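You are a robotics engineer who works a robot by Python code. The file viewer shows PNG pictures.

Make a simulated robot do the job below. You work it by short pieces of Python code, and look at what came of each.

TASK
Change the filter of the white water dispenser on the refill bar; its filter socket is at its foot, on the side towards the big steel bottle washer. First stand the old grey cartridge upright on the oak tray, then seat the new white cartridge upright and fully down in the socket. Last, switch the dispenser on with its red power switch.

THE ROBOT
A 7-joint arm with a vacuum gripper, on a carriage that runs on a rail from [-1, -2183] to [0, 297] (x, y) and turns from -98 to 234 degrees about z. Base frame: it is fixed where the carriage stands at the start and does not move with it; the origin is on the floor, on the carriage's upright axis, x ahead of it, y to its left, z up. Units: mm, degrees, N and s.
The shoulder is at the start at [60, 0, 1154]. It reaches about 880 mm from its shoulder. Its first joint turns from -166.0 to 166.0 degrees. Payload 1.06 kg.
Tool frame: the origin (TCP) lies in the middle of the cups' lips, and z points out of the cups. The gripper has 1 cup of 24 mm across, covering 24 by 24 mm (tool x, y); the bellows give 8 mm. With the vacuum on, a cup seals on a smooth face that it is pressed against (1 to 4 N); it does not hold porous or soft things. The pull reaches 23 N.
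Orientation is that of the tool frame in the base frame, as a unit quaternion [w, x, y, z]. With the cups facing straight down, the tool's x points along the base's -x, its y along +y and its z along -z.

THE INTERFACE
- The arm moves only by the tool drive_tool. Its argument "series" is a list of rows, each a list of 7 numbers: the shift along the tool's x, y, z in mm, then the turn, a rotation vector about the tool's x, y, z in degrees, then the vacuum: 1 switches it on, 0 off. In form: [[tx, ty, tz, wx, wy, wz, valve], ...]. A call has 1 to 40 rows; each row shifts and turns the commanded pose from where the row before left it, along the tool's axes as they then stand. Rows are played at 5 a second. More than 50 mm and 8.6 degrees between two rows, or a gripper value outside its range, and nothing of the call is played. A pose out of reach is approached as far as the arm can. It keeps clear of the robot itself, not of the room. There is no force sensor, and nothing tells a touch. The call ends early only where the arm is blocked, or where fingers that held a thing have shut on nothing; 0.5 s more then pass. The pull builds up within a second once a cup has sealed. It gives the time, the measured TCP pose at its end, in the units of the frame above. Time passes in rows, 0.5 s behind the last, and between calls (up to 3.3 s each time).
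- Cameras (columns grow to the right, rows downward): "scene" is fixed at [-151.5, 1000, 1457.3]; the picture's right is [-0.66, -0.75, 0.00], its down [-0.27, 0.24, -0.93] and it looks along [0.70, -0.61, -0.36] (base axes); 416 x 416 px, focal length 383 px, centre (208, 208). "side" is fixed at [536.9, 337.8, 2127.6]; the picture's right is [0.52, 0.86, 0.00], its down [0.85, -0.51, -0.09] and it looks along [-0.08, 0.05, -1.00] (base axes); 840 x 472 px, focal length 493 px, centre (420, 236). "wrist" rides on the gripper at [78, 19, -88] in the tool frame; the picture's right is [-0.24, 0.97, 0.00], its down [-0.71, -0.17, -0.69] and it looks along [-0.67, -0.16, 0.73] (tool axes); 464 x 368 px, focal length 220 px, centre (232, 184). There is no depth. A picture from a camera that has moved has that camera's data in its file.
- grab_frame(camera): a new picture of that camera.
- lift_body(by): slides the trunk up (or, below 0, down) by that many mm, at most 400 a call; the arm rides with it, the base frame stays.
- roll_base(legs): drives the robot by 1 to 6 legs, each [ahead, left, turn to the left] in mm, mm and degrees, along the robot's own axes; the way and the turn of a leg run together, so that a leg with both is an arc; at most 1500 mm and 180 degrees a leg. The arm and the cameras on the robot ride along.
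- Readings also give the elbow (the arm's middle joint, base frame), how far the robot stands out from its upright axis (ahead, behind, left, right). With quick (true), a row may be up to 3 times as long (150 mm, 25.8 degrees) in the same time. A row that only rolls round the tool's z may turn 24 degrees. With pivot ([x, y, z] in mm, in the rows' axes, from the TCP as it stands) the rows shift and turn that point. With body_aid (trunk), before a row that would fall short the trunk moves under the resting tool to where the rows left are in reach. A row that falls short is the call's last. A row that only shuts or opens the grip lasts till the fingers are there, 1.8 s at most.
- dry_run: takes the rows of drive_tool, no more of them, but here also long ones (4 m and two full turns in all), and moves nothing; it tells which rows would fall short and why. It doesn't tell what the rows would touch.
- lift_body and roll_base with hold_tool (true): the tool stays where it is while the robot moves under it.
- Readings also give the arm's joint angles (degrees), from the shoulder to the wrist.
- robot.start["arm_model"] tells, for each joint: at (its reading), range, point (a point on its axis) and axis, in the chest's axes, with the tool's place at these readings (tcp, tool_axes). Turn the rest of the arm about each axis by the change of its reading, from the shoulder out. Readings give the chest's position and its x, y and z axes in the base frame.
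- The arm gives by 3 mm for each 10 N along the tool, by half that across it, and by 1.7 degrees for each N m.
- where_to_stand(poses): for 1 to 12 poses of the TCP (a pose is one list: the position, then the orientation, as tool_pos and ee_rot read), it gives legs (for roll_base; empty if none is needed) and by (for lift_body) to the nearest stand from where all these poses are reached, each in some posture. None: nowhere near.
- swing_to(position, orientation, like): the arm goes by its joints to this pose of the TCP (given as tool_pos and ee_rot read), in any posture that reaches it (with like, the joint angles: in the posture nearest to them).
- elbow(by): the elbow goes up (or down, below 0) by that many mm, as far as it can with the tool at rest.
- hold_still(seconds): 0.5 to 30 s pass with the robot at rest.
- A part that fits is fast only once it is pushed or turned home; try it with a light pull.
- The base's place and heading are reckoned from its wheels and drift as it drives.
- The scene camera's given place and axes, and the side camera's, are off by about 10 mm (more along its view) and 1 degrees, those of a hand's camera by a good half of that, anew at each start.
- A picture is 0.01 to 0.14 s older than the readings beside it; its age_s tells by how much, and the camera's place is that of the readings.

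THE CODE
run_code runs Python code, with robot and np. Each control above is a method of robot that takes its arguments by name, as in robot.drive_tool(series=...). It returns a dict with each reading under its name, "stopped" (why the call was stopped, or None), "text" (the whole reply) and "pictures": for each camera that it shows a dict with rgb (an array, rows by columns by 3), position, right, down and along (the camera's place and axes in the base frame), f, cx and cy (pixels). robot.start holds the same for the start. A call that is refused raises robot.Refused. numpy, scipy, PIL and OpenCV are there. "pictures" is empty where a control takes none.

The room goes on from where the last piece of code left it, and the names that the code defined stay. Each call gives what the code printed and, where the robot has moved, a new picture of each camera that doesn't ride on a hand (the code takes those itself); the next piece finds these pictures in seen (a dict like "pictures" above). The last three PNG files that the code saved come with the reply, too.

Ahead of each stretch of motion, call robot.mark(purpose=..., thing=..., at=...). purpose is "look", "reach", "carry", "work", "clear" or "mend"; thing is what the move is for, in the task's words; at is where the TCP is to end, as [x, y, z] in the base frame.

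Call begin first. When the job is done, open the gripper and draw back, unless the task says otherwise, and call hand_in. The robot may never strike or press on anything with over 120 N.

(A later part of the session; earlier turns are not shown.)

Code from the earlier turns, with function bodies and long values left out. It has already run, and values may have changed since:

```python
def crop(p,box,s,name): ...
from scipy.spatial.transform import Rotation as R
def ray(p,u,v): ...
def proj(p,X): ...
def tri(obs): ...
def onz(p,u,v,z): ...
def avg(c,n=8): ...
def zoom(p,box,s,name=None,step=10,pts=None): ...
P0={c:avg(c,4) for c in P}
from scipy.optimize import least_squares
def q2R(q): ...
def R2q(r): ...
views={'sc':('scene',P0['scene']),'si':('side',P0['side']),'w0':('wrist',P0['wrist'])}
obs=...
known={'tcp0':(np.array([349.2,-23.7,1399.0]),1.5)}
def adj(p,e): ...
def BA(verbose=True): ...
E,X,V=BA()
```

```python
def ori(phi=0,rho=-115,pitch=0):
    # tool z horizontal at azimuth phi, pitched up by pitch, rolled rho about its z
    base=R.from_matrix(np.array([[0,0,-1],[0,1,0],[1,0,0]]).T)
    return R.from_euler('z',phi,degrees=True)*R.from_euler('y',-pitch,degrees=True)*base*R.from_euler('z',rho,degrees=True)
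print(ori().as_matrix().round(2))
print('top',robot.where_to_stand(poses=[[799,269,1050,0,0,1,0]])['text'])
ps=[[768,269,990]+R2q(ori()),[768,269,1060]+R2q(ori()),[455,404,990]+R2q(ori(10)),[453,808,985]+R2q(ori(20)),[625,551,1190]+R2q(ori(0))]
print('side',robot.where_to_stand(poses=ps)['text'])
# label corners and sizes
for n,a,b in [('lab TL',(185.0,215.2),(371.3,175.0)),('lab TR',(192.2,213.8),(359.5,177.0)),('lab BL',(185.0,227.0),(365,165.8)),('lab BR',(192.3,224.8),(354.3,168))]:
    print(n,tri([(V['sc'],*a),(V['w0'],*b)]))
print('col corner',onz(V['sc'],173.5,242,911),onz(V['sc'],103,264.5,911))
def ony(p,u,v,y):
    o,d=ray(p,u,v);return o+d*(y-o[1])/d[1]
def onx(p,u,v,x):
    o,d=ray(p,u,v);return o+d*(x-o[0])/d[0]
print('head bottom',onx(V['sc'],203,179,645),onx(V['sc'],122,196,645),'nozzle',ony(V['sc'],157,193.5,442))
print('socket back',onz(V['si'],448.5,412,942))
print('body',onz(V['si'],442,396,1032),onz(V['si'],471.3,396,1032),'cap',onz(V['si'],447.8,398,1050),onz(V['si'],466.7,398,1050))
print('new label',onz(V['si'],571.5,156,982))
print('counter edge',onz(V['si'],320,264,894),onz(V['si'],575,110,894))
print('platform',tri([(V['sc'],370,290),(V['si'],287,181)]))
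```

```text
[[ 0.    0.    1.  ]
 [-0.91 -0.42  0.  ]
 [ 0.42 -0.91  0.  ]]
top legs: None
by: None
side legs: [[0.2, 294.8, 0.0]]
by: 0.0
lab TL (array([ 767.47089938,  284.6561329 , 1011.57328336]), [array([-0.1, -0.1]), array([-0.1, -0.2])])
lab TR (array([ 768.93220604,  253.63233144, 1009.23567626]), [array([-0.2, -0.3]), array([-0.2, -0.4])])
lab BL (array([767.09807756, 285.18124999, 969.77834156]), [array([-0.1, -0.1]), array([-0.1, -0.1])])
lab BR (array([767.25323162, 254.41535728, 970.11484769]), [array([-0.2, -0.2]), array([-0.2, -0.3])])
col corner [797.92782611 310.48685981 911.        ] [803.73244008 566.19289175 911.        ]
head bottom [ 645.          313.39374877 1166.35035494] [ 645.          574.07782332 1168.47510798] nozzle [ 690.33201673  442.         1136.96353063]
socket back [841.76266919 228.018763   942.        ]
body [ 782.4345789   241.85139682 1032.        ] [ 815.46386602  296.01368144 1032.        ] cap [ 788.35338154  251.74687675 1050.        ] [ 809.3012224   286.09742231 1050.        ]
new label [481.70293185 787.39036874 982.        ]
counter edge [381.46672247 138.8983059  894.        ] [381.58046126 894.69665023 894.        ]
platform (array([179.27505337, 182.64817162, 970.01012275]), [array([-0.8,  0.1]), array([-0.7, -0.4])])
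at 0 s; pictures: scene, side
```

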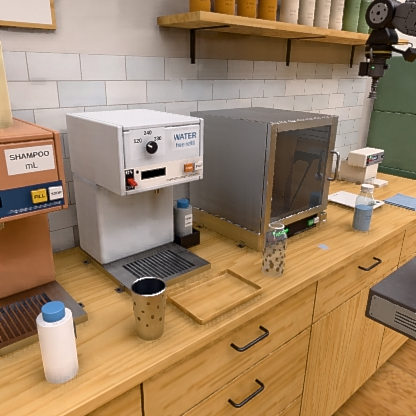

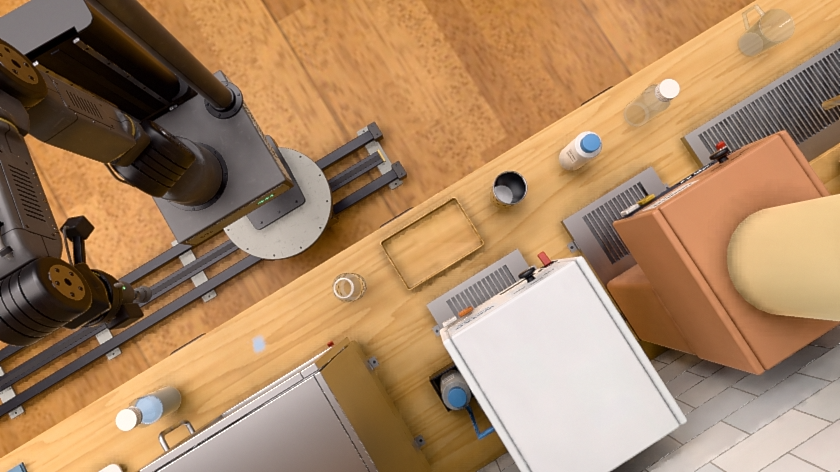

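```python
AM=robot.start['arm_model']
def FK(q,chest):
    Rm=np.eye(3);t=np.zeros(3);pts=[];axs=[]
    for i in range(7):
        p=np.array(AM['point'][i]);a=np.array(AM['axis'][i]);a=a/np.linalg.norm(a)
        pts.append(Rm@p+t+chest);axs.append(Rm@a)
        Ri=R.from_rotvec(a*np.radians(q[i]-AM['at'][i])).as_matrix()
        t=Rm@(p-Ri@p)+t;Rm=Rm@Ri
    return Rm@np.array(AM['tcp'])+t+chest,R.from_matrix(Rm@np.array(AM['tool_axes']).T),np.array(pts),np.array(axs)
def IK(q,pos,rot,chest):
    q=np.array(q,float)
    for _ in range(60):
        p,r,pts,axs=FK(q,chest)
        e=np.r_[(pos-p)/300,(rot*r.inv()).as_rotvec()]
        if np.linalg.norm(e)<1e-4:break
        J=np.r_[np.cross(axs,p-pts).T/300,axs.T]
        q+=np.degrees(J.T@np.linalg.solve(J@J.T+1e-3*np.eye(6),e))*0.7
    return q
from scipy.interpolate import PchipInterpolator
from scipy.spatial.transform import Slerp
def path(way,vmax=40,wmax=7.5,rc=40,vend=None,acc=12):
    """way: list of (pos,rot). Corners rounded, speed eased at both ends. Gives poses per row."""
    Pp=[np.array(w[0],float) for w in way];Rr=R.concatenate([w[1] for w in way])
    L=[max(np.linalg.norm(Pp[i+1]-Pp[i]),1e-3) for i in range(len(Pp)-1)]
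    S=np.r_[0,np.cumsum(L)];s=np.linspace(0,S[-1],2000)
    def lin(s): return np.array([np.interp(s,S,[p[k] for p in Pp]) for k in range(3)]).T
    pos=lin(s)
    for i in range(1,len(Pp)-1):
        r=rc[i-1] if hasattr(rc,'__len__') else rc
        r=min(r,L[i-1]*(0.5 if i>1 else 1),L[i]*(0.5 if i<len(Pp)-2 else 1))
        if r<=0: continue
        m=(s>S[i]-r)&(s<S[i]+r);t=((s[m]-S[i]+r)/(2*r))[:,None]
        pos[m]=(1-t)**2*lin(S[i]-r)+2*t*(1-t)*Pp[i]+t**2*lin(S[i]+r)
    sl=Slerp(S,Rr);rots=sl(np.clip(s,0,S[-1]))
    dp=np.linalg.norm(np.diff(pos,axis=0),axis=1);dr=np.degrees((rots[:-1].inv()*rots[1:]).magnitude())
    c=np.r_[0,np.cumsum(np.maximum(dp,dr*vmax/wmax))]
    v0=min(vmax,acc*0.5);ve=vend if vend else v0
    cm=(c[1:]+c[:-1])/2
    v=np.minimum(vmax,np.minimum(np.sqrt(v0**2+2*acc*cm),np.sqrt(ve**2+2*acc*(c[-1]-cm))))
    T=np.r_[0,np.cumsum(np.diff(c)/v)];n=max(1,int(np.ceil(T[-1])))
    si=np.interp(np.linspace(0,T[-1],n+1),T,s)
    return [(np.array([np.interp(x,s,pos[:,k]) for k in range(3)]),sl(min(max(x,0),S[-1]))) for x in si]
def rows(poses,valve):
    out=[]
    for (p0,r0),(p1,r1) in zip(poses[:-1],poses[1:]):
        out.append([float(x) for x in r0.inv().apply(p1-p0)]+[float(x) for x in np.degrees((r0.inv()*r1).as_rotvec())]+[valve])
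    return out
chest=np.array([0,295,1154.])
q=np.array(AM['at']);p,r,_,_=FK(q,chest)
RHO=-115
legs={'in':[(p,r),([560,290,1130],ori(0,-90,-20)),([640,272,1030],ori(0,RHO,-3)),([700,269,990],ori(0,RHO))],
'grip':[([700,269,990],ori(0,RHO)),([770,269,990],ori(0,RHO))],
'tray':[([770,269,990],ori(0,RHO)),([770,269,1060],ori(0,RHO)),([690,269,1065],ori(0,RHO)),([455,404,1065],ori(0,RHO)),([455,404,990],ori(0,RHO))],
}
for k,w in legs.items():
    ps=path(w);print(k,len(ps))
    for i,(pp,rr) in enumerate(ps):
        q=IK(q,pp,rr,chest)
        if i%3==0 or i==len(ps)-1:
            pts=FK(q,chest)[2];print(' ',pp.round(),q.round(),'el',pts[3].round(),'wr',pts[5].round(),'cam',(pp+rr.apply([78,19,-88])).round())
qtray=q
```

```text
in 24
  [ 349.  271. 1400.] [-19. -14. -17.  91.  -4. 103.   1.] el [  18.  269. 1484.] wr [ 349.  271. 1598.] cam [ 271.  290. 1488.]
  [ 374.  273. 1367.] [-21. -16. -15.  98. -11.  91.  -5.] el [  11.  266. 1482.] wr [ 350.  294. 1563.] cam [ 284.  288. 1444.]
  [ 417.  277. 1312.] [-23. -18. -13. 111. -22.  68. -11.] el [   3.  262. 1481.] wr [ 347.  321. 1492.] cam [ 312.  277. 1368.]
  [ 461.  281. 1257.] [-22. -16. -12. 124. -36.  43. -13.] el [   9.  266. 1482.] wr [ 344.  332. 1409.] cam [ 349.  260. 1294.]
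  [ 504.  285. 1202.] [-11.  -9.  -5. 134. -81.  17.  16.] el [  44.  289. 1487.] wr [ 349.  324. 1319.] cam [ 396.  239. 1224.]
  [ 547.  288. 1147.] [ -11.    5.  -11.  138. -173.   30.   90.] el [ 127.  301. 1481.] wr [ 366.  300. 1226.] cam [ 452.  217. 1160.]
  [ 601.  281. 1079.] [ -10.   29.  -13.  131. -182.   58.   84.] el [ 250.  321. 1427.] wr [ 407.  284. 1117.] cam [ 513.  202. 1095.]
  [ 671.  270. 1010.] [  -9.   52.  -14.  113. -180.   72.   76.] el [ 340.  332. 1332.] wr [ 473.  270. 1015.] cam [ 583.  192. 1028.]
  [700. 269. 990.] [  -9.   57.  -14.  105. -179.   72.   76.] el [ 357.  331. 1302.] wr [502. 269. 990.] cam [ 612.  190. 1006.]
grip 5
  [700. 269. 990.] [  -9.   57.  -14.  105. -179.   72.   76.] el [ 357.  331. 1302.] wr [502. 269. 990.] cam [ 612.  190. 1006.]
  [758. 269. 990.] [  -7.   62.  -14.   91. -179.   63.   76.] el [ 369.  327. 1276.] wr [560. 269. 990.] cam [ 670.  190. 1006.]
  [770. 269. 990.] [  -7.   63.  -14.   88. -179.   61.   77.] el [ 371.  325. 1270.] wr [572. 269. 990.] cam [ 682.  190. 1006.]
tray 16
  [770. 269. 990.] [  -7.   63.  -14.   88. -179.   61.   77.] el [ 371.  325. 1270.] wr [572. 269. 990.] cam [ 682.  190. 1006.]
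  [ 759.  269. 1051.] [  -8.   54.  -15.   95. -181.   58.   77.] el [ 347.  327. 1321.] wr [ 561.  269. 1051.] cam [ 671.  190. 1067.]
  [ 653.  290. 1065.] [ -12.   42.  -14.  120. -178.   70.   74.] el [ 305.  339. 1376.] wr [ 455.  290. 1065.] cam [ 565.  211. 1081.]
  [ 556.  346. 1065.] [ -20.   35.  -10.  138. -169.   81.   69.] el [ 271.  364. 1403.] wr [ 358.  346. 1065.] cam [ 468.  267. 1081.]
  [ 462.  400. 1053.] [ -29.   36.   -1.  149. -152.   94.   68.] el [ 256.  401. 1402.] wr [ 264.  400. 1052.] cam [ 374.  321. 1068.]
  [455. 404. 990.] [ -29.   51.   -0.  144. -150.  103.   73.] el [ 305.  431. 1335.] wr [257. 404. 990.] cam [ 367.  325. 1006.]
at 0 s; pictures: none, as the robot has not moved
```

```python
chest=np.array([0,240,1154.])
RHO=-115
def gp(c,phi,d,z): # TCP d mm from the cartridge's axis c
    return np.array([c[0]-d*np.cos(np.radians(phi)),c[1]-d*np.sin(np.radians(phi)),z])
old=np.array([799,268.7]);new=np.array([482,818.6]);tray=np.array([486,408.])
q=IK([-7,57,0,105,0,-72,-110],gp(old,-6,95,990),ori(-6,RHO),chest);qpre=q;print(q.round())
for t in np.linspace(0,1,11):
    qq=np.array(AM['at'])*(1-t)+t*q;p,r,pts,_=FK(qq,chest);print(round(t,1),p.round(),'wr',pts[5].round(),'cam',(p+r.apply([78,19,-88])).round())
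legs={
'tray':[(gp(old,-6,30,990),ori(-6,RHO)),(gp(old,-6,30,1060),ori(-6,RHO)),(gp(old,-6,110,1062),ori(-6,RHO)),(gp(tray,-6,30,1040),ori(-6,RHO)),(gp(tray,-6,30,988),ori(-6,RHO))],
'tonew':[(gp(tray,-6,30,988),ori(-6,RHO)),([425,420,1000],ori(-6,RHO)),([390,600,1060],ori(0,RHO)),(gp(new,15,95,984),ori(15,RHO)),(gp(new,15,30,984),ori(15,RHO))],
'back':[(gp(new,15,30,984),ori(15,RHO)),(gp(new,15,30,1140),ori(15,RHO)),([480,500,1140],ori(0,RHO)),(gp(old,-6,110,1062),ori(-6,RHO))]}
for k,w in legs.items():
    ps=path(w);print(k,len(ps))
    for i,(pp,rr) in enumerate(ps):
        q=IK(q,pp,rr,chest)
        if i%3==0 or i==len(ps)-1:
            pts=FK(q,chest)[2];print(' ',pp.round(),q.round(),'el',pts[3].round(),'wr',pts[5].round(),'cam',(pp+rr.apply([78,19,-88])).round())
```

```text
[  -8.   57.   -1.  103.   15.  -70. -119.]
0.0 [ 349.  216. 1400.] wr [ 349.  216. 1598.] cam [ 271.  235. 1488.]
0.1 [ 432.  237. 1359.] wr [ 400.  238. 1555.] cam [ 339.  239. 1433.]
0.2 [ 509.  258. 1316.] wr [ 445.  257. 1504.] cam [ 406.  240. 1375.]
0.3 [ 576.  276. 1272.] wr [ 483.  272. 1447.] cam [ 470.  241. 1315.]
0.4 [ 632.  290. 1227.] wr [ 514.  283. 1385.] cam [ 528.  240. 1257.]
0.5 [ 677.  300. 1182.] wr [ 535.  291. 1320.] cam [ 578.  238. 1202.]
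0.6 [ 710.  305. 1138.] wr [ 548.  296. 1252.] cam [ 615.  234. 1151.]
0.7 [ 729.  305. 1097.] wr [ 552.  299. 1184.] cam [ 638.  228. 1107.]
0.8 [ 735.  300. 1057.] wr [ 546.  300. 1117.] cam [ 645.  221. 1068.]
0.9 [ 726.  290. 1022.] wr [ 531.  300. 1052.] cam [ 635.  215. 1034.]
1.0 [705. 279. 990.] wr [508. 299. 990.] cam [ 609.  210. 1006.]
tray 15
  [769. 272. 990.] [  -7.   63.   -1.   88.   14.  -61. -121.] el [ 369.  276. 1274.] wr [572. 292. 990.] cam [ 673.  203. 1006.]
  [ 756.  273. 1053.] [  -7.   52.   -1.   95.   15.  -58. -122.] el [ 343.  275. 1327.] wr [ 559.  294. 1053.] cam [ 660.  204. 1069.]
  [ 648.  304. 1058.] [ -11.   42.    1.  118.   19.  -72. -122.] el [ 305.  290. 1374.] wr [ 451.  324. 1058.] cam [ 552.  234. 1074.]
  [ 548.  360. 1049.] [ -19.   39.    7.  133.   30.  -85. -123.] el [ 284.  322. 1387.] wr [ 351.  380. 1049.] cam [ 452.  291. 1064.]
  [ 459.  409. 1021.] [ -28.   45.   15.  139.   44.  -99. -120.] el [ 284.  369. 1365.] wr [ 263.  430. 1021.] cam [ 364.  340. 1037.]
  [456. 411. 988.] [ -29.   52.   14.  136.   44. -102. -118.] el [ 303.  384. 1331.] wr [259. 432. 988.] cam [ 360.  342. 1004.]
tonew 16
  [456. 411. 988.] [ -29.   52.   14.  136.   44. -102. -118.] el [ 303.  384. 1331.] wr [259. 432. 988.] cam [ 360.  342. 1004.]
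  [ 418.  456. 1012.] [ -33.   48.   21.  137.   52. -104. -122.] el [ 279.  400. 1349.] wr [ 221.  473. 1012.] cam [ 324.  385. 1028.]
  [ 397.  564. 1048.] [ -41.   46.   28.  127.   58. -101. -134.] el [ 246.  422. 1362.] wr [ 199.  568. 1048.] cam [ 307.  487. 1064.]
  [ 390.  674. 1031.] [ -48.   54.   28.  110.   54.  -98. -143.] el [ 238.  466. 1322.] wr [ 193.  654. 1031.] cam [ 310.  587. 1047.]
  [396. 781. 990.] [ -55.   66.   25.   88.   46.  -89. -150.] el [ 229.  508. 1257.] wr [204. 732. 990.] cam [ 330.  683. 1005.]
  [453. 811. 984.] [ -54.   71.   23.   75.   43.  -80. -155.] el [ 240.  511. 1228.] wr [262. 760. 984.] cam [ 388.  712. 1000.]
back 23
  [453. 811. 984.] [ -54.   71.   23.   75.   43.  -80. -155.] el [ 240.  511. 1228.] wr [262. 760. 984.] cam [ 388.  712. 1000.]
  [ 453.  811. 1053.] [ -52.   62.   25.   80.   46.  -79. -158.] el [ 237.  494. 1278.] wr [ 262.  760. 1053.] cam [ 388.  712. 1069.]
  [ 457.  766. 1140.] [ -47.   48.   28.   92.   51.  -78. -161.] el [ 230.  447. 1353.] wr [ 264.  722. 1140.] cam [ 389.  669. 1156.]
  [ 467.  649. 1140.] [ -39.   37.   27.  113.   51.  -82. -151.] el [ 226.  394. 1399.] wr [ 271.  624. 1140.] cam [ 390.  560. 1156.]
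  [ 477.  532. 1140.] [ -30.   28.   24.  129.   50.  -82. -142.] el [ 211.  346. 1431.] wr [ 280.  527. 1140.] cam [ 392.  451. 1156.]
  [ 539.  438. 1118.] [ -21.   29.   17.  131.   37.  -78. -134.] el [ 236.  317. 1426.] wr [ 341.  444. 1118.] cam [ 449.  362. 1134.]
  [ 617.  356. 1089.] [ -12.   36.    9.  123.   24.  -73. -128.] el [ 280.  291. 1399.] wr [ 420.  370. 1089.] cam [ 524.  283. 1105.]
  [ 682.  288. 1065.] [  -5.   44.    5.  112.   15.  -68. -124.] el [ 315.  266. 1367.] wr [ 485.  308. 1065.] cam [ 586.  219. 1081.]
  [ 690.  280. 1062.] [  -4.   45.    4.  111.   15.  -67. -124.] el [ 319.  263. 1363.] wr [ 493.  301. 1062.] cam [ 594.  211. 1078.]
at 0 s; pictures: none, as the robot has not moved
```

```python
RHO=-105
def st(r):
    global cur,last
    last=r;cur=(np.array(r['tool_pos'],float),q2R(r['ee_rot']))
    print({k:r[k] for k in ['stopped','time','tool_pos','ee_rot','joint angles','elbow','chest position','robot x, y, heading'] if k in r})
robot.mark(purpose='reach',thing='old grey cartridge',at=[349,216,1399])
st(robot.roll_base(legs=[[0,241,0]]))
W1=avg('wrist',3);S1=avg('scene',3);T1=avg('side',3)
zoom(W1,(0,0,464,368),3,'a.png',20)
```

```text
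{'stopped': None, 'time': 2.0, 'tool_pos': [349.1, 214.1, 1399.6], 'ee_rot': [0.0, 0.001, 1.0, 0.0], 'joint angles': [-18.7, -14.3, -17.5, 90.6, -4.4, 103.0, 0.8], 'elbow': [20.0, 215.7, 1484.1], 'chest position': [0.1, 239.9, 1153.2], 'robot x, y, heading': [-2.2, 242.5, -0.3]}
at 2 s; pictures: scene, side, a.png
```

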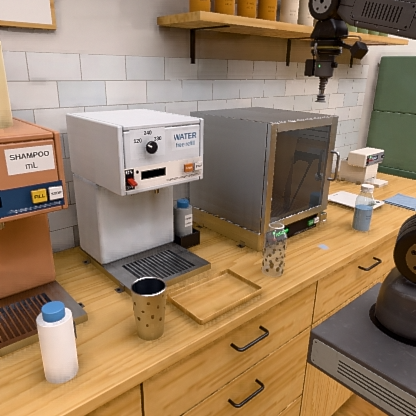

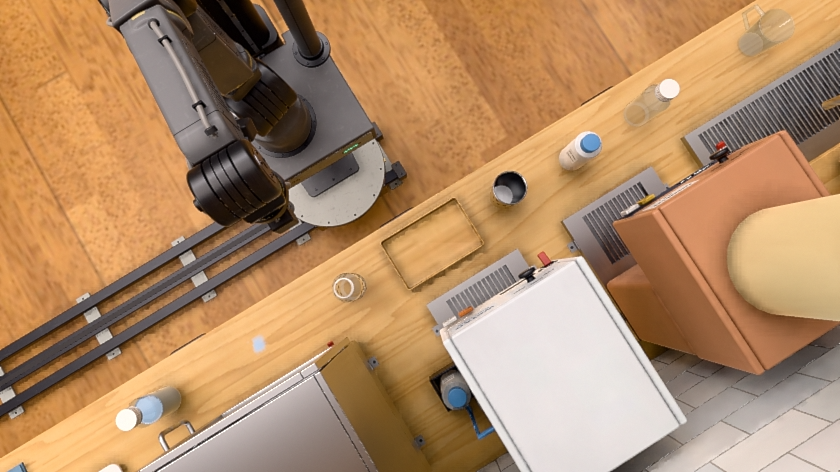

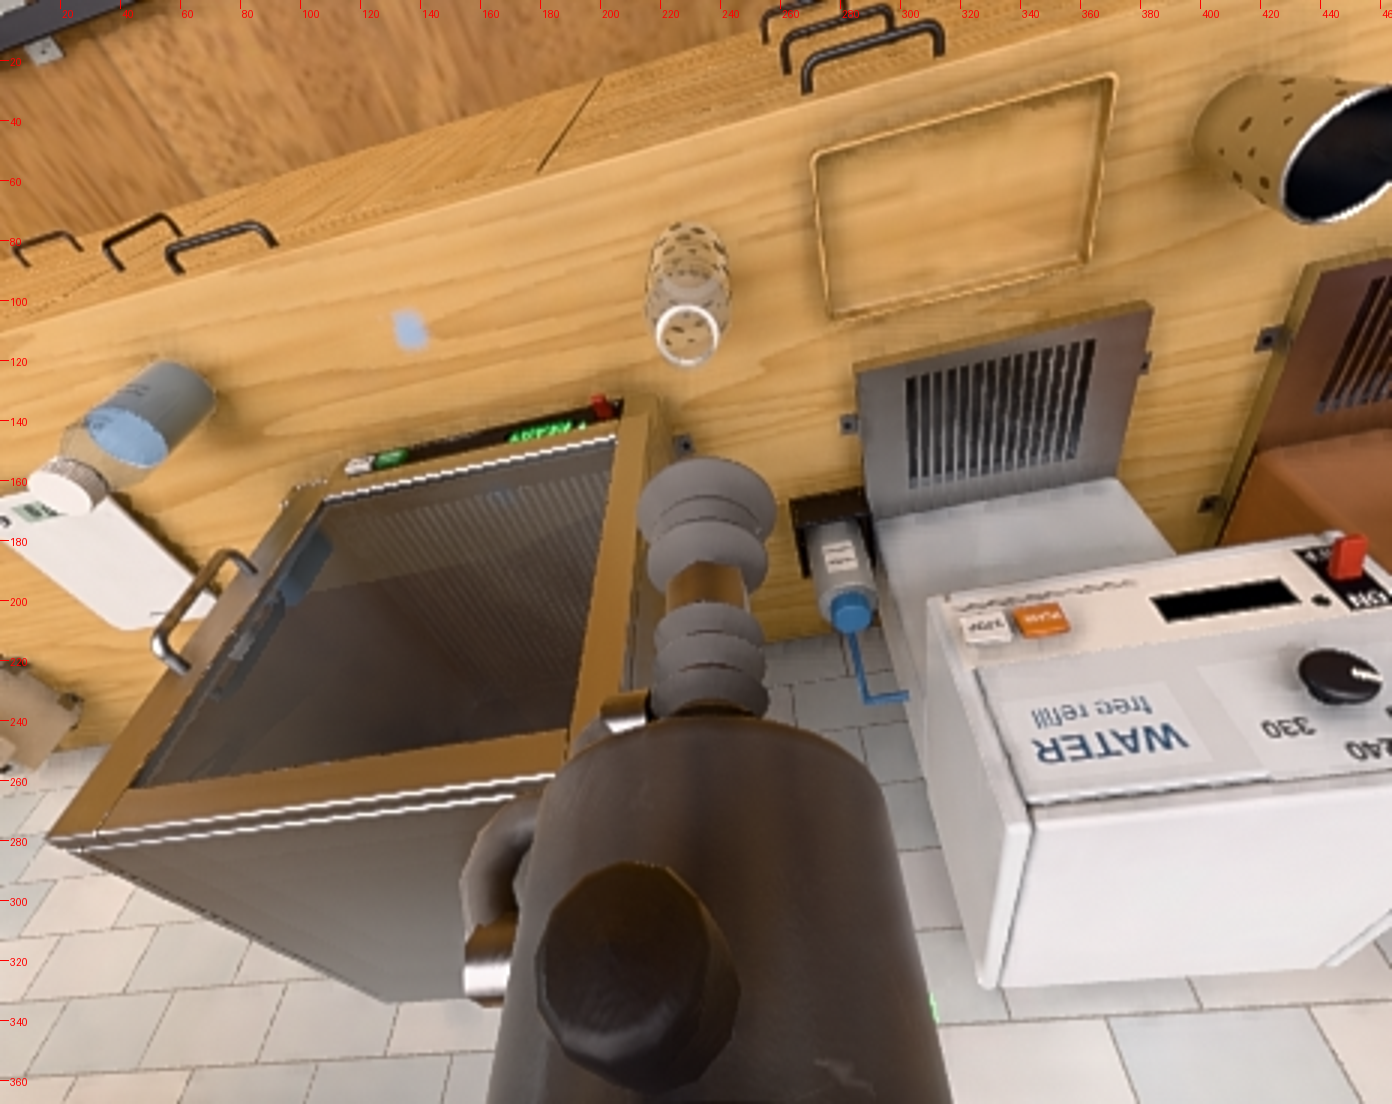

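```python
views['w1']=('wrist',W1)
for n,uv in {'oldcap':(283.7,205.0),'glass':(229.3,111.7),'trA':(276,107),'trB':(270.5,51.5),'trC':(372,24),'trD':(364,87),'drip':(286,124.3),'patch':(136.7,110),'bolt1':(283.3,141.3),'bolt2':(228.3,147.5),'bolt4':(422.7,113),'soFR':(267,175.7),'soFRb':(263.3,166.3),'grA':(302,126.3),'pipe':(288.7,233.3)}.items(): obs[n]['w1']=uv
E,X,V=BA()
zoom(W1,(400,160,464,240),12,'a.png')
zoom(S1,(295,10,375,110),10,'b.png',pts=[proj(V['sc'],cur[0])])
q=np.array(last['joint angles'])
pre=gp(old,-6,90,990)
way=[cur,([470,225,1265],ori(0,-40,-52)),([585,262,1120],ori(0,-85,-20)),([665,283,1020],ori(-5,RHO,-3)),(pre,ori(-6,RHO))]
ps=path(way,rc=60);print(len(ps))
for i,(pp,rr) in enumerate(ps):
    q=IK(q,pp,rr,chest);pts=FK(q,chest)[2];print(' ',pp.round(),q.round(),'el',pts[3].round(),'wr',pts[5].round(),'cam',(pp+rr.apply([78,19,-88])).round())
print(robot.dry_run(series=rows(ps,0))['text'])
```

```text
scene [ 1.07 -5.82 -6.97  0.95  0.49 -0.81]
side [-3.68  1.97  7.66 -0.48  0.01  0.52]
wrist [-1.64  2.92  3.17  0.21 -0.13  0.21]
oldcap [ 797.6  264.7 1050.2] {'sc': (-0.1, 0.2), 'si': (-0.2, -0.1), 'w0': (-0.2, -0.4), 'w1': (0.4, 0.8)}
newcap [ 484.4  812.9 1044.1] {'sc': (0.2, 0.0), 'si': (0.2, -0.0)}
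glass [ 472.3  178.  1044.7] {'sc': (-0.0, -0.2), 'si': (0.1, 0.2), 'w0': (-0.1, -0.0), 'w1': (0.1, -0.3)}
cup [ 473.8  611.8 1014.1] {'sc': (0.1, 0.0), 'si': (0.1, 0.0)}
trA [552.  291.2 909.4] {'sc': (-0.2, -0.3), 'si': (-0.2, 0.1), 'w0': (-0.9, -0.6), 'w1': (1.3, 0.1)}
trB [415.7 290.8 909.3] {'sc': (0.5, 0.6), 'si': (-0.6, -0.0), 'w0': (0.2, 0.6), 'w1': (0.5, 0.1)}
trC [415.7 507.9 908.4] {'sc': (-0.2, -1.1), 'si': (0.2, -0.3), 'w1': (-0.2, -0.3)}
trD [550.9 510.  909.7] {'sc': (-0.1, 0.1), 'si': (0.5, -0.1), 'w1': (-0.7, -0.3)}
drip [605.9 308.6 912.3] {'sc': (-0.1, 0.2), 'si': (-0.2, 0.6), 'w0': (0.8, 0.1), 'w1': (-0.5, -0.5)}
patch [472.3 -91.6 894.8] {'sc': (0.2, -0.0), 'si': (-0.0, 0.0), 'w0': (-0.1, -0.0), 'w1': (0.3, 0.1)}
bolt1 [673.1 298.  897.8] {'si': (0.1, -0.1), 'w0': (0.2, -0.1), 'w1': (-0.3, 0.2)}
bolt2 [655.3 127.  897.9] {'sc': (-0.3, 0.4), 'si': (-0.5, -0.2), 'w1': (0.2, 0.6)}
bolt3 [874.  127.4 897.9] {'sc': (-0.2, -0.1), 'si': (-0.1, -0.0)}
bolt4 [673.8 690.1 898. ] {'sc': (-0.1, 0.0), 'si': (-0.1, 0.1), 'w1': (0.0, -0.1)}
dFL [ 644.5  567.2 1337.6] {'sc': (-0.9, -0.0), 'si': (-0.6, 0.0)}
dFR [ 645.1  309.8 1337.2] {'sc': (0.2, -0.2), 'si': (0.1, 0.0)}
dBL [ 943.8  566.4 1337.4] {'sc': (0.4, 0.1), 'si': (0.2, -0.0)}
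sw [ 618.8  546.3 1200.3] {'sc': (0.1, 0.0), 'si': (0.1, 0.0)}
led [ 347.9   -3.5 1474. ] {'sc': (0.3, -0.1), 'si': (0.1, 0.1)}
wj [ 347.2   13.2 1597. ] {'sc': (0.5, -0.2), 'si': (0.2, 0.1)}
tcp0 [ 348.9  -23.2 1398.8] {'sc': (-0.4, 0.1), 'si': (-0.3, -0.0)}
soFR [756.8 224.8 944.6] {'sc': (0.0, -0.1), 'si': (0.4, 0.1), 'w0': (0.6, -0.1), 'w1': (-1.9, -0.3)}
soFL [756.1 305.4 944. ] {'sc': (0.0, 0.1), 'w0': (0.0, 0.1)}
soFRb [757.3 223.6 896. ] {'sc': (-0.0, -0.3), 'si': (0.2, 0.1), 'w0': (-0.1, -0.4), 'w1': (-0.1, 0.0)}
grA [623.  354.2 914.6] {'sc': (0.5, 0.1), 'si': (0.2, 0.1), 'w0': (-0.0, 0.4), 'w1': (0.2, -0.3)}
washFL [ 569.6  116.6 1315.9] {'sc': (-1.0, 0.4), 'si': (-0.3, -0.6), 'w0': (-0.2, 0.4)}
knob [ 625.6  490.4 1282.4] {'sc': (0.3, 0.0), 'si': (0.2, 0.0)}
pipe [ 876.6  265.  1095.9] {'si': (0.0, -0.2), 'w0': (-0.3, 0.2), 'w1': (0.2, 0.0)}
23
  [ 349.  214. 1400.] [-19. -14. -18.  91.  -4. 103.   1.] el [  19.  214. 1484.] wr [ 349.  214. 1598.] cam [ 271.  233. 1488.]
  [ 354.  215. 1394.] [-19. -15. -18.  92.  -5. 101.  -1.] el [  17.  213. 1484.] wr [ 349.  216. 1592.] cam [ 273.  232. 1480.]
  [ 364.  215. 1383.] [-19. -15. -17.  95.  -6.  96.  -3.] el [  13.  212. 1483.] wr [ 348.  220. 1581.] cam [ 278.  230. 1464.]
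  [ 378.  217. 1367.] [-20. -16. -17.  98.  -8.  88.  -6.] el [   8.  209. 1482.] wr [ 347.  225. 1562.] cam [ 286.  226. 1441.]
  [ 395.  218. 1349.] [-21. -18. -17. 103.  -9.  80. -10.] el [   2.  206. 1481.] wr [ 346.  229. 1540.] cam [ 295.  221. 1414.]
  [ 411.  220. 1330.] [-22. -18. -18. 107. -11.  71. -14.] el [-1.00e+00  2.03e+02  1.48e+03] wr [ 345.  231. 1517.] cam [ 307.  215. 1387.]
  [ 428.  221. 1312.] [-23. -19. -18. 112. -12.  62. -18.] el [  -3.  201. 1479.] wr [ 345.  232. 1492.] cam [ 319.  209. 1360.]
  [ 444.  223. 1294.] [-24. -19. -20. 116. -13.  52. -22.] el [  -3.  199. 1479.] wr [ 345.  231. 1465.] cam [ 333.  202. 1333.]
  [ 460.  225. 1275.] [-25. -18. -22. 120. -13.  42. -27.] el [   0.  197. 1479.] wr [ 346.  229. 1437.] cam [ 349.  195. 1305.]
  [ 476.  228. 1257.] [-26. -17. -23. 124. -15.  33. -31.] el [   9.  199. 1481.] wr [ 349.  231. 1409.] cam [ 365.  191. 1280.]
  [ 492.  232. 1237.] [-24. -14. -21. 127. -21.  24. -30.] el [  22.  208. 1484.] wr [ 354.  239. 1379.] cam [ 382.  190. 1256.]
  [ 508.  237. 1217.] [-19. -10. -16. 129. -31.  14. -25.] el [  39.  222. 1486.] wr [ 360.  247. 1349.] cam [ 400.  189. 1232.]
  [ 523.  242. 1198.] [  4.  -6.   6. 131. -64.   5.   5.] el [  61.  244. 1487.] wr [ 366.  253. 1317.] cam [ 418.  188. 1209.]
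  [ 539.  247. 1178.] [   7.   -2.   11.  133. -146.   10.   82.] el [  87.  243. 1486.] wr [ 373.  258. 1285.] cam [ 436.  188. 1187.]
  [ 555.  252. 1158.] [   5.    4.    9.  134. -161.   20.   91.] el [ 118.  241. 1482.] wr [ 380.  261. 1252.] cam [ 455.  187. 1166.]
  [ 570.  257. 1139.] [   5.   10.    9.  133. -168.   30.   91.] el [ 152.  238. 1475.] wr [ 389.  262. 1219.] cam [ 475.  186. 1145.]
  [ 586.  262. 1119.] [   5.   16.    9.  132. -173.   39.   88.] el [ 188.  235. 1462.] wr [ 400.  262. 1186.] cam [ 495.  186. 1125.]
  [ 609.  268. 1090.] [   1.   25.    8.  129. -169.   50.   80.] el [ 235.  241. 1438.] wr [ 418.  276. 1141.] cam [ 517.  193. 1096.]
  [ 632.  274. 1061.] [  -2.   35.    6.  124. -168.   59.   75.] el [ 279.  250. 1406.] wr [ 437.  287. 1096.] cam [ 539.  200. 1068.]
  [ 656.  279. 1034.] [  -4.   44.    4.  117. -167.   67.   70.] el [ 315.  260. 1368.] wr [ 460.  295. 1052.] cam [ 562.  206. 1041.]
  [ 681.  280. 1011.] [  -5.   51.    3.  110. -167.   70.   68.] el [ 339.  266. 1334.] wr [ 484.  298. 1018.] cam [ 586.  208. 1016.]
  [700. 279. 997.] [  -5.   55.    3.  105. -167.   70.   68.] el [ 352.  268. 1313.] wr [503. 299. 999.] cam [ 604.  208. 1000.]
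  [709. 278. 990.] [  -5.   57.    3.  102. -167.   70.   68.] el [ 358.  268. 1302.] wr [513. 299. 990.] cam [614. 207. 992.]
every row is in reach
at 2 s; pictures: scene, side, a.png, b.png
```

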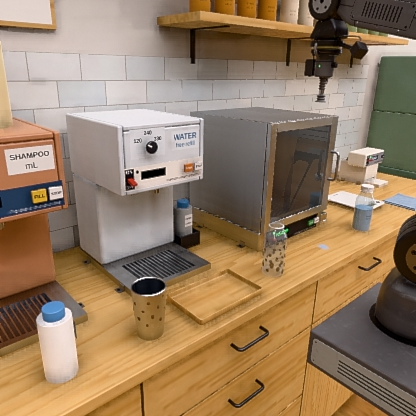

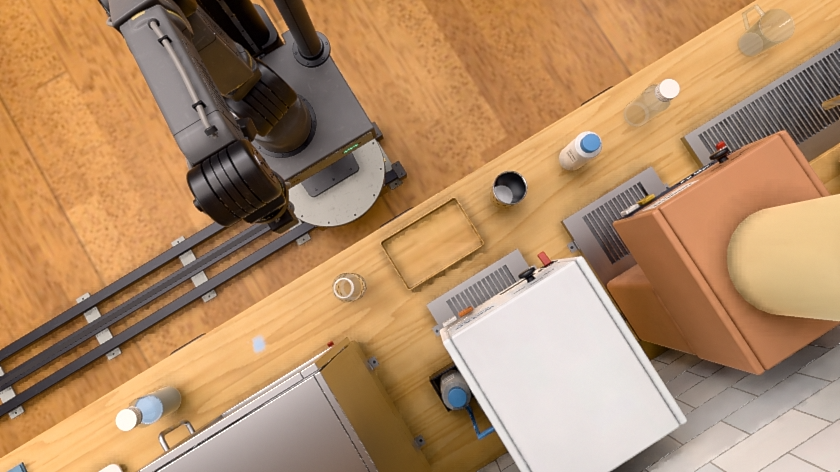

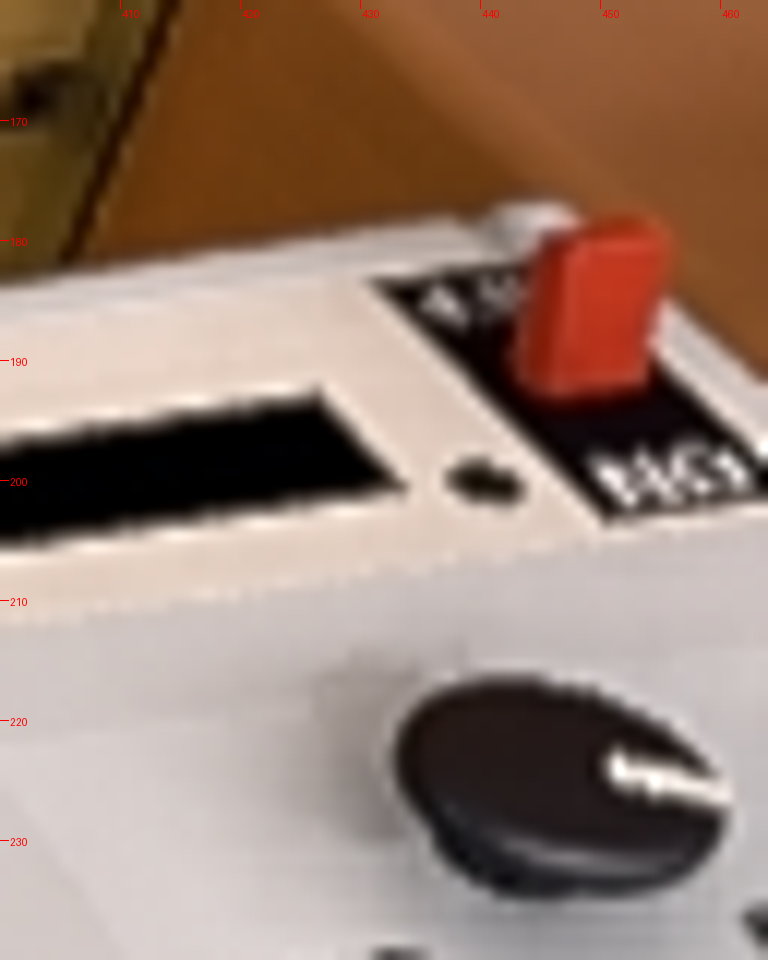

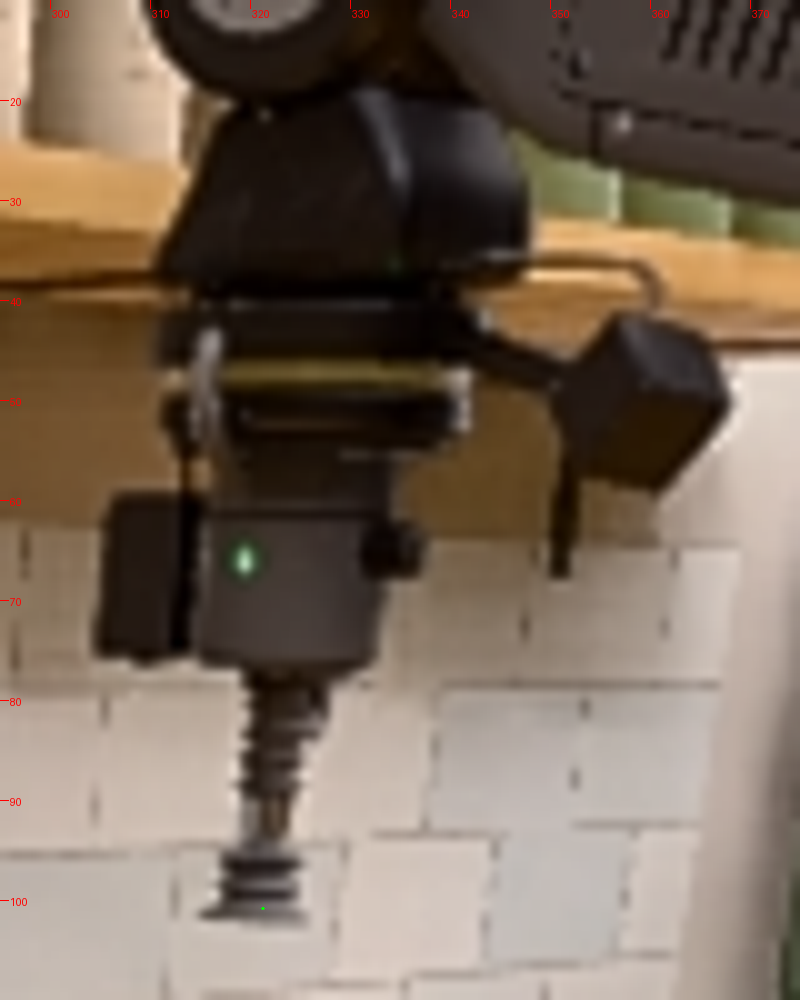

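```python
old=np.array([798,266.]);
def boxd(p,lo,hi): return np.linalg.norm(np.maximum(0,np.maximum(np.array(lo)-p,p-np.array(hi))))
def cyld(p,c,r,z): return np.hypot(max(0,np.hypot(p[0]-c[0],p[1]-c[1])-r),max(0,p[2]-z))
OB={'head':lambda p:boxd(p,[636,308,1166],[945,572,1338]),'washer':lambda p:boxd(p,[565,-250,890],[960,118,1316]),'glass':lambda p:cyld(p,(472,179),33,1045),'cup':lambda p:cyld(p,(473,614),40,1014),'counter':lambda p:boxd(p,[381,-900,0],[1000,1900,910]),'plat':lambda p:boxd(p,[-200,57,880],[180,423,970]),'shampoo':lambda p:boxd(p,[630,700,1166],[945,980,1338]),'col':lambda p:boxd(p,[796,308,890],[945,572,1200])}
def clear(q,chest):
    p,r,pts,_=FK(q,chest)
    S=[(p+r.apply(v),rad) for v,rad in [([0,0,-5],13),([0,0,-30],10),([0,0,-70],27),([-32,0,-70],22),([0,0,-115],37),([0,0,-150],42),([0,0,-198],50),([85,21,-96],24)]]
    S+=[(pts[5]+(pts[4]-pts[5])*t,48) for t in (.25,.5,.75,1)]
    return {k:min(f(c)-rad for c,rad in S) for k,f in OB.items()}
q0=np.array(last['joint angles'])
for tgt,rot in [([640,285,1040],ori(-5,-100,-6)),([610,280,1060],ori(-4,-95,-12))]:
    q1=IK([-7,45,0,115,0,-62,-105],np.array(tgt,float),rot,chest);print(q1.round())
    for t in np.linspace(0,1,11):
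        qq=q0*(1-t)+t*q1;p,r,pts,_=FK(qq,chest);print(round(t,1),p.round(),{k:round(v) for k,v in clear(qq,chest).items() if v<100})
```

```text
[  -8.   41.    2.  121.   15.  -67. -106.]
0.0 [ 349.  215. 1400.] {}
0.1 [ 422.  237. 1357.] {}
0.2 [ 487.  258. 1314.] {}
0.3 [ 543.  276. 1270.] {'head': 79}
0.4 [ 590.  291. 1228.] {'head': 39}
0.5 [ 626.  301. 1187.] {'head': 2}
0.6 [ 651.  307. 1149.] {'head': -1, 'washer': 96}
0.7 [ 665.  307. 1115.] {'head': 6, 'washer': 88, 'glass': 78}
0.8 [ 668.  303. 1085.] {'head': 36, 'washer': 80, 'glass': 58}
0.9 [ 659.  295. 1060.] {'head': 73, 'washer': 72, 'glass': 38}
1.0 [ 640.  285. 1040.] {'washer': 69, 'glass': 13}
[  -6.   32.    3.  128.   14.  -59. -101.]
0.0 [ 349.  215. 1400.] {}
0.1 [ 415.  236. 1358.] {}
0.2 [ 473.  254. 1315.] {}
0.3 [ 523.  271. 1272.] {'head': 98}
0.4 [ 564.  285. 1231.] {'head': 65}
0.5 [ 596.  295. 1193.] {'head': 33}
0.6 [ 618.  300. 1157.] {'head': 11}
0.7 [ 630.  300. 1126.] {'head': 27, 'washer': 90, 'glass': 73}
0.8 [ 633.  297. 1099.] {'head': 46, 'washer': 81, 'glass': 45}
0.9 [ 626.  289. 1076.] {'head': 75, 'washer': 75, 'glass': 21}
1.0 [ 610.  280. 1060.] {'head': 100, 'washer': 77, 'glass': -1}
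at 2 s; pictures: none, as the robot has not moved
```

```python
def check(ps,q,show=3):
    mn={}
    for i,(pp,rr) in enumerate(ps):
        q=IK(q,pp,rr,chest);c=clear(q,chest)
        for k,v in c.items(): mn[k]=min(mn.get(k,1e9),round(v))
        if show and (i%show==0 or i==len(ps)-1): print(' ',pp.round(),q.round(),{k:round(v) for k,v in c.items() if v<50})
    print(mn);return q
mid=(np.array([570,275,1140.]),ori(0,-80,-25))
q1=IK([-7,15,0,130,0,-30,-80],*mid,chest);print(q1.round())
for t in np.linspace(0,1,11):
    qq=q0*(1-t)+t*q1;p,r,pts,_=FK(qq,chest);print(round(t,1),p.round(),{k:round(v) for k,v in clear(qq,chest).items() if v<100})
pre=gp(old,-6,75,990)
ps=path([mid,([672,285,1035],ori(-6,RHO,-5)),(pre,ori(-6,RHO))],rc=60)
check(ps,q1,1)
```

```text
[ -9.   9.  -4. 133.  11. -27. -87.]
0.0 [ 349.  215. 1400.] {}
0.1 [ 395.  230. 1366.] {}
0.2 [ 436.  243. 1332.] {}
0.3 [ 473.  256. 1300.] {}
0.4 [ 504.  267. 1270.] {}
0.5 [ 529.  276. 1241.] {}
0.6 [ 549.  281. 1215.] {'head': 81}
0.7 [ 563.  284. 1191.] {'head': 67}
0.8 [ 572.  284. 1171.] {'head': 60}
0.9 [ 574.  281. 1154.] {'head': 60, 'glass': 94}
1.0 [ 570.  275. 1140.] {'head': 68, 'washer': 100, 'glass': 79}
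  [ 570.  275. 1140.] [ -9.   9.  -4. 133.  11. -27. -87.] {}
  [ 577.  276. 1133.] [-10.  11.  -4. 132.  12. -30. -89.] {}
  [ 589.  277. 1120.] [-11.  16.  -4. 131.  14. -36. -92.] {}
  [ 608.  279. 1101.] [-13.  23.  -5. 128.  15. -43. -96.] {'glass': 41}
  [ 631.  281. 1077.] [-14.  31.  -6. 124.  16. -51. -99.] {'glass': 26}
  [ 654.  282. 1054.] [ -15.   39.   -7.  119.   17.  -58. -103.] {'glass': 29}
  [ 677.  281. 1032.] [ -16.   46.   -9.  113.   17.  -63. -105.] {'glass': 40}
  [ 700.  278. 1011.] [ -15.   53.   -9.  106.   17.  -65. -104.] {'glass': 41}
  [716. 276. 997.] [ -14.   57.   -9.  101.   17.  -66. -104.] {'glass': 42, 'counter': 40}
  [723. 274. 990.] [ -14.   59.   -9.   99.   17.  -66. -104.] {'glass': 42, 'counter': 30}
{'head': 61, 'washer': 55, 'glass': 26, 'cup': 224, 'counter': 30, 'plat': 251, 'shampoo': 372, 'col': 72}
at 2 s; pictures: none, as the robot has not moved
```

```python
robot.mark(purpose='reach',thing='old grey cartridge',at=[float(v) for v in pre])
st(robot.swing_to(position=mid[0].tolist(),orientation=R2q(mid[1]),like=[float(v) for v in q1]))
qn=np.array(last['joint angles'])
if last['stopped'] is None and np.abs(qn-q1).max()<25:
    ps=path([cur,([672,285,1035],ori(-6,RHO,-5)),(pre,ori(-6,RHO))],rc=60)
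    st(robot.drive_tool(series=rows(ps,0)))
W2=avg('wrist',3);S2=avg('scene',3);T2=avg('side',3)
zoom(W2,(0,0,464,368),3,'a.png',20)
zoom(S2,(150,170,330,300),7,'b.png',pts=[proj(V['sc'],cur[0])])
zoom(T2,(320,280,500,440),7,'c.png',pts=[proj(V['si'],cur[0])])
```

```text
{'stopped': None, 'time': 5.2, 'tool_pos': [569.3, 275.3, 1139.6], 'ee_rot': [0.411, -0.542, 0.647, -0.345], 'joint angles': [-11.7, 9.2, -5.8, 132.8, 11.0, -27.0, -86.5], 'elbow': [148.7, 254.1, 1475.5], 'chest position': [0.1, 240.4, 1153.5], 'robot x, y, heading': [-0.3, 241.6, -0.1]}
{'stopped': None, 'time': 7.5, 'tool_pos': [724.6, 274.4, 990.0], 'ee_rot': [-0.4, 0.537, -0.46, 0.583], 'joint angles': [-14.8, 59.1, -9.9, 98.7, 17.1, -66.1, -103.3], 'elbow': [354.8, 311.9, 1294.4], 'chest position': [0.0, 240.4, 1153.1], 'robot x, y, heading': [-0.3, 241.6, -0.1]}
at 8 s; pictures: scene, side, a.png, b.png, c.png
```

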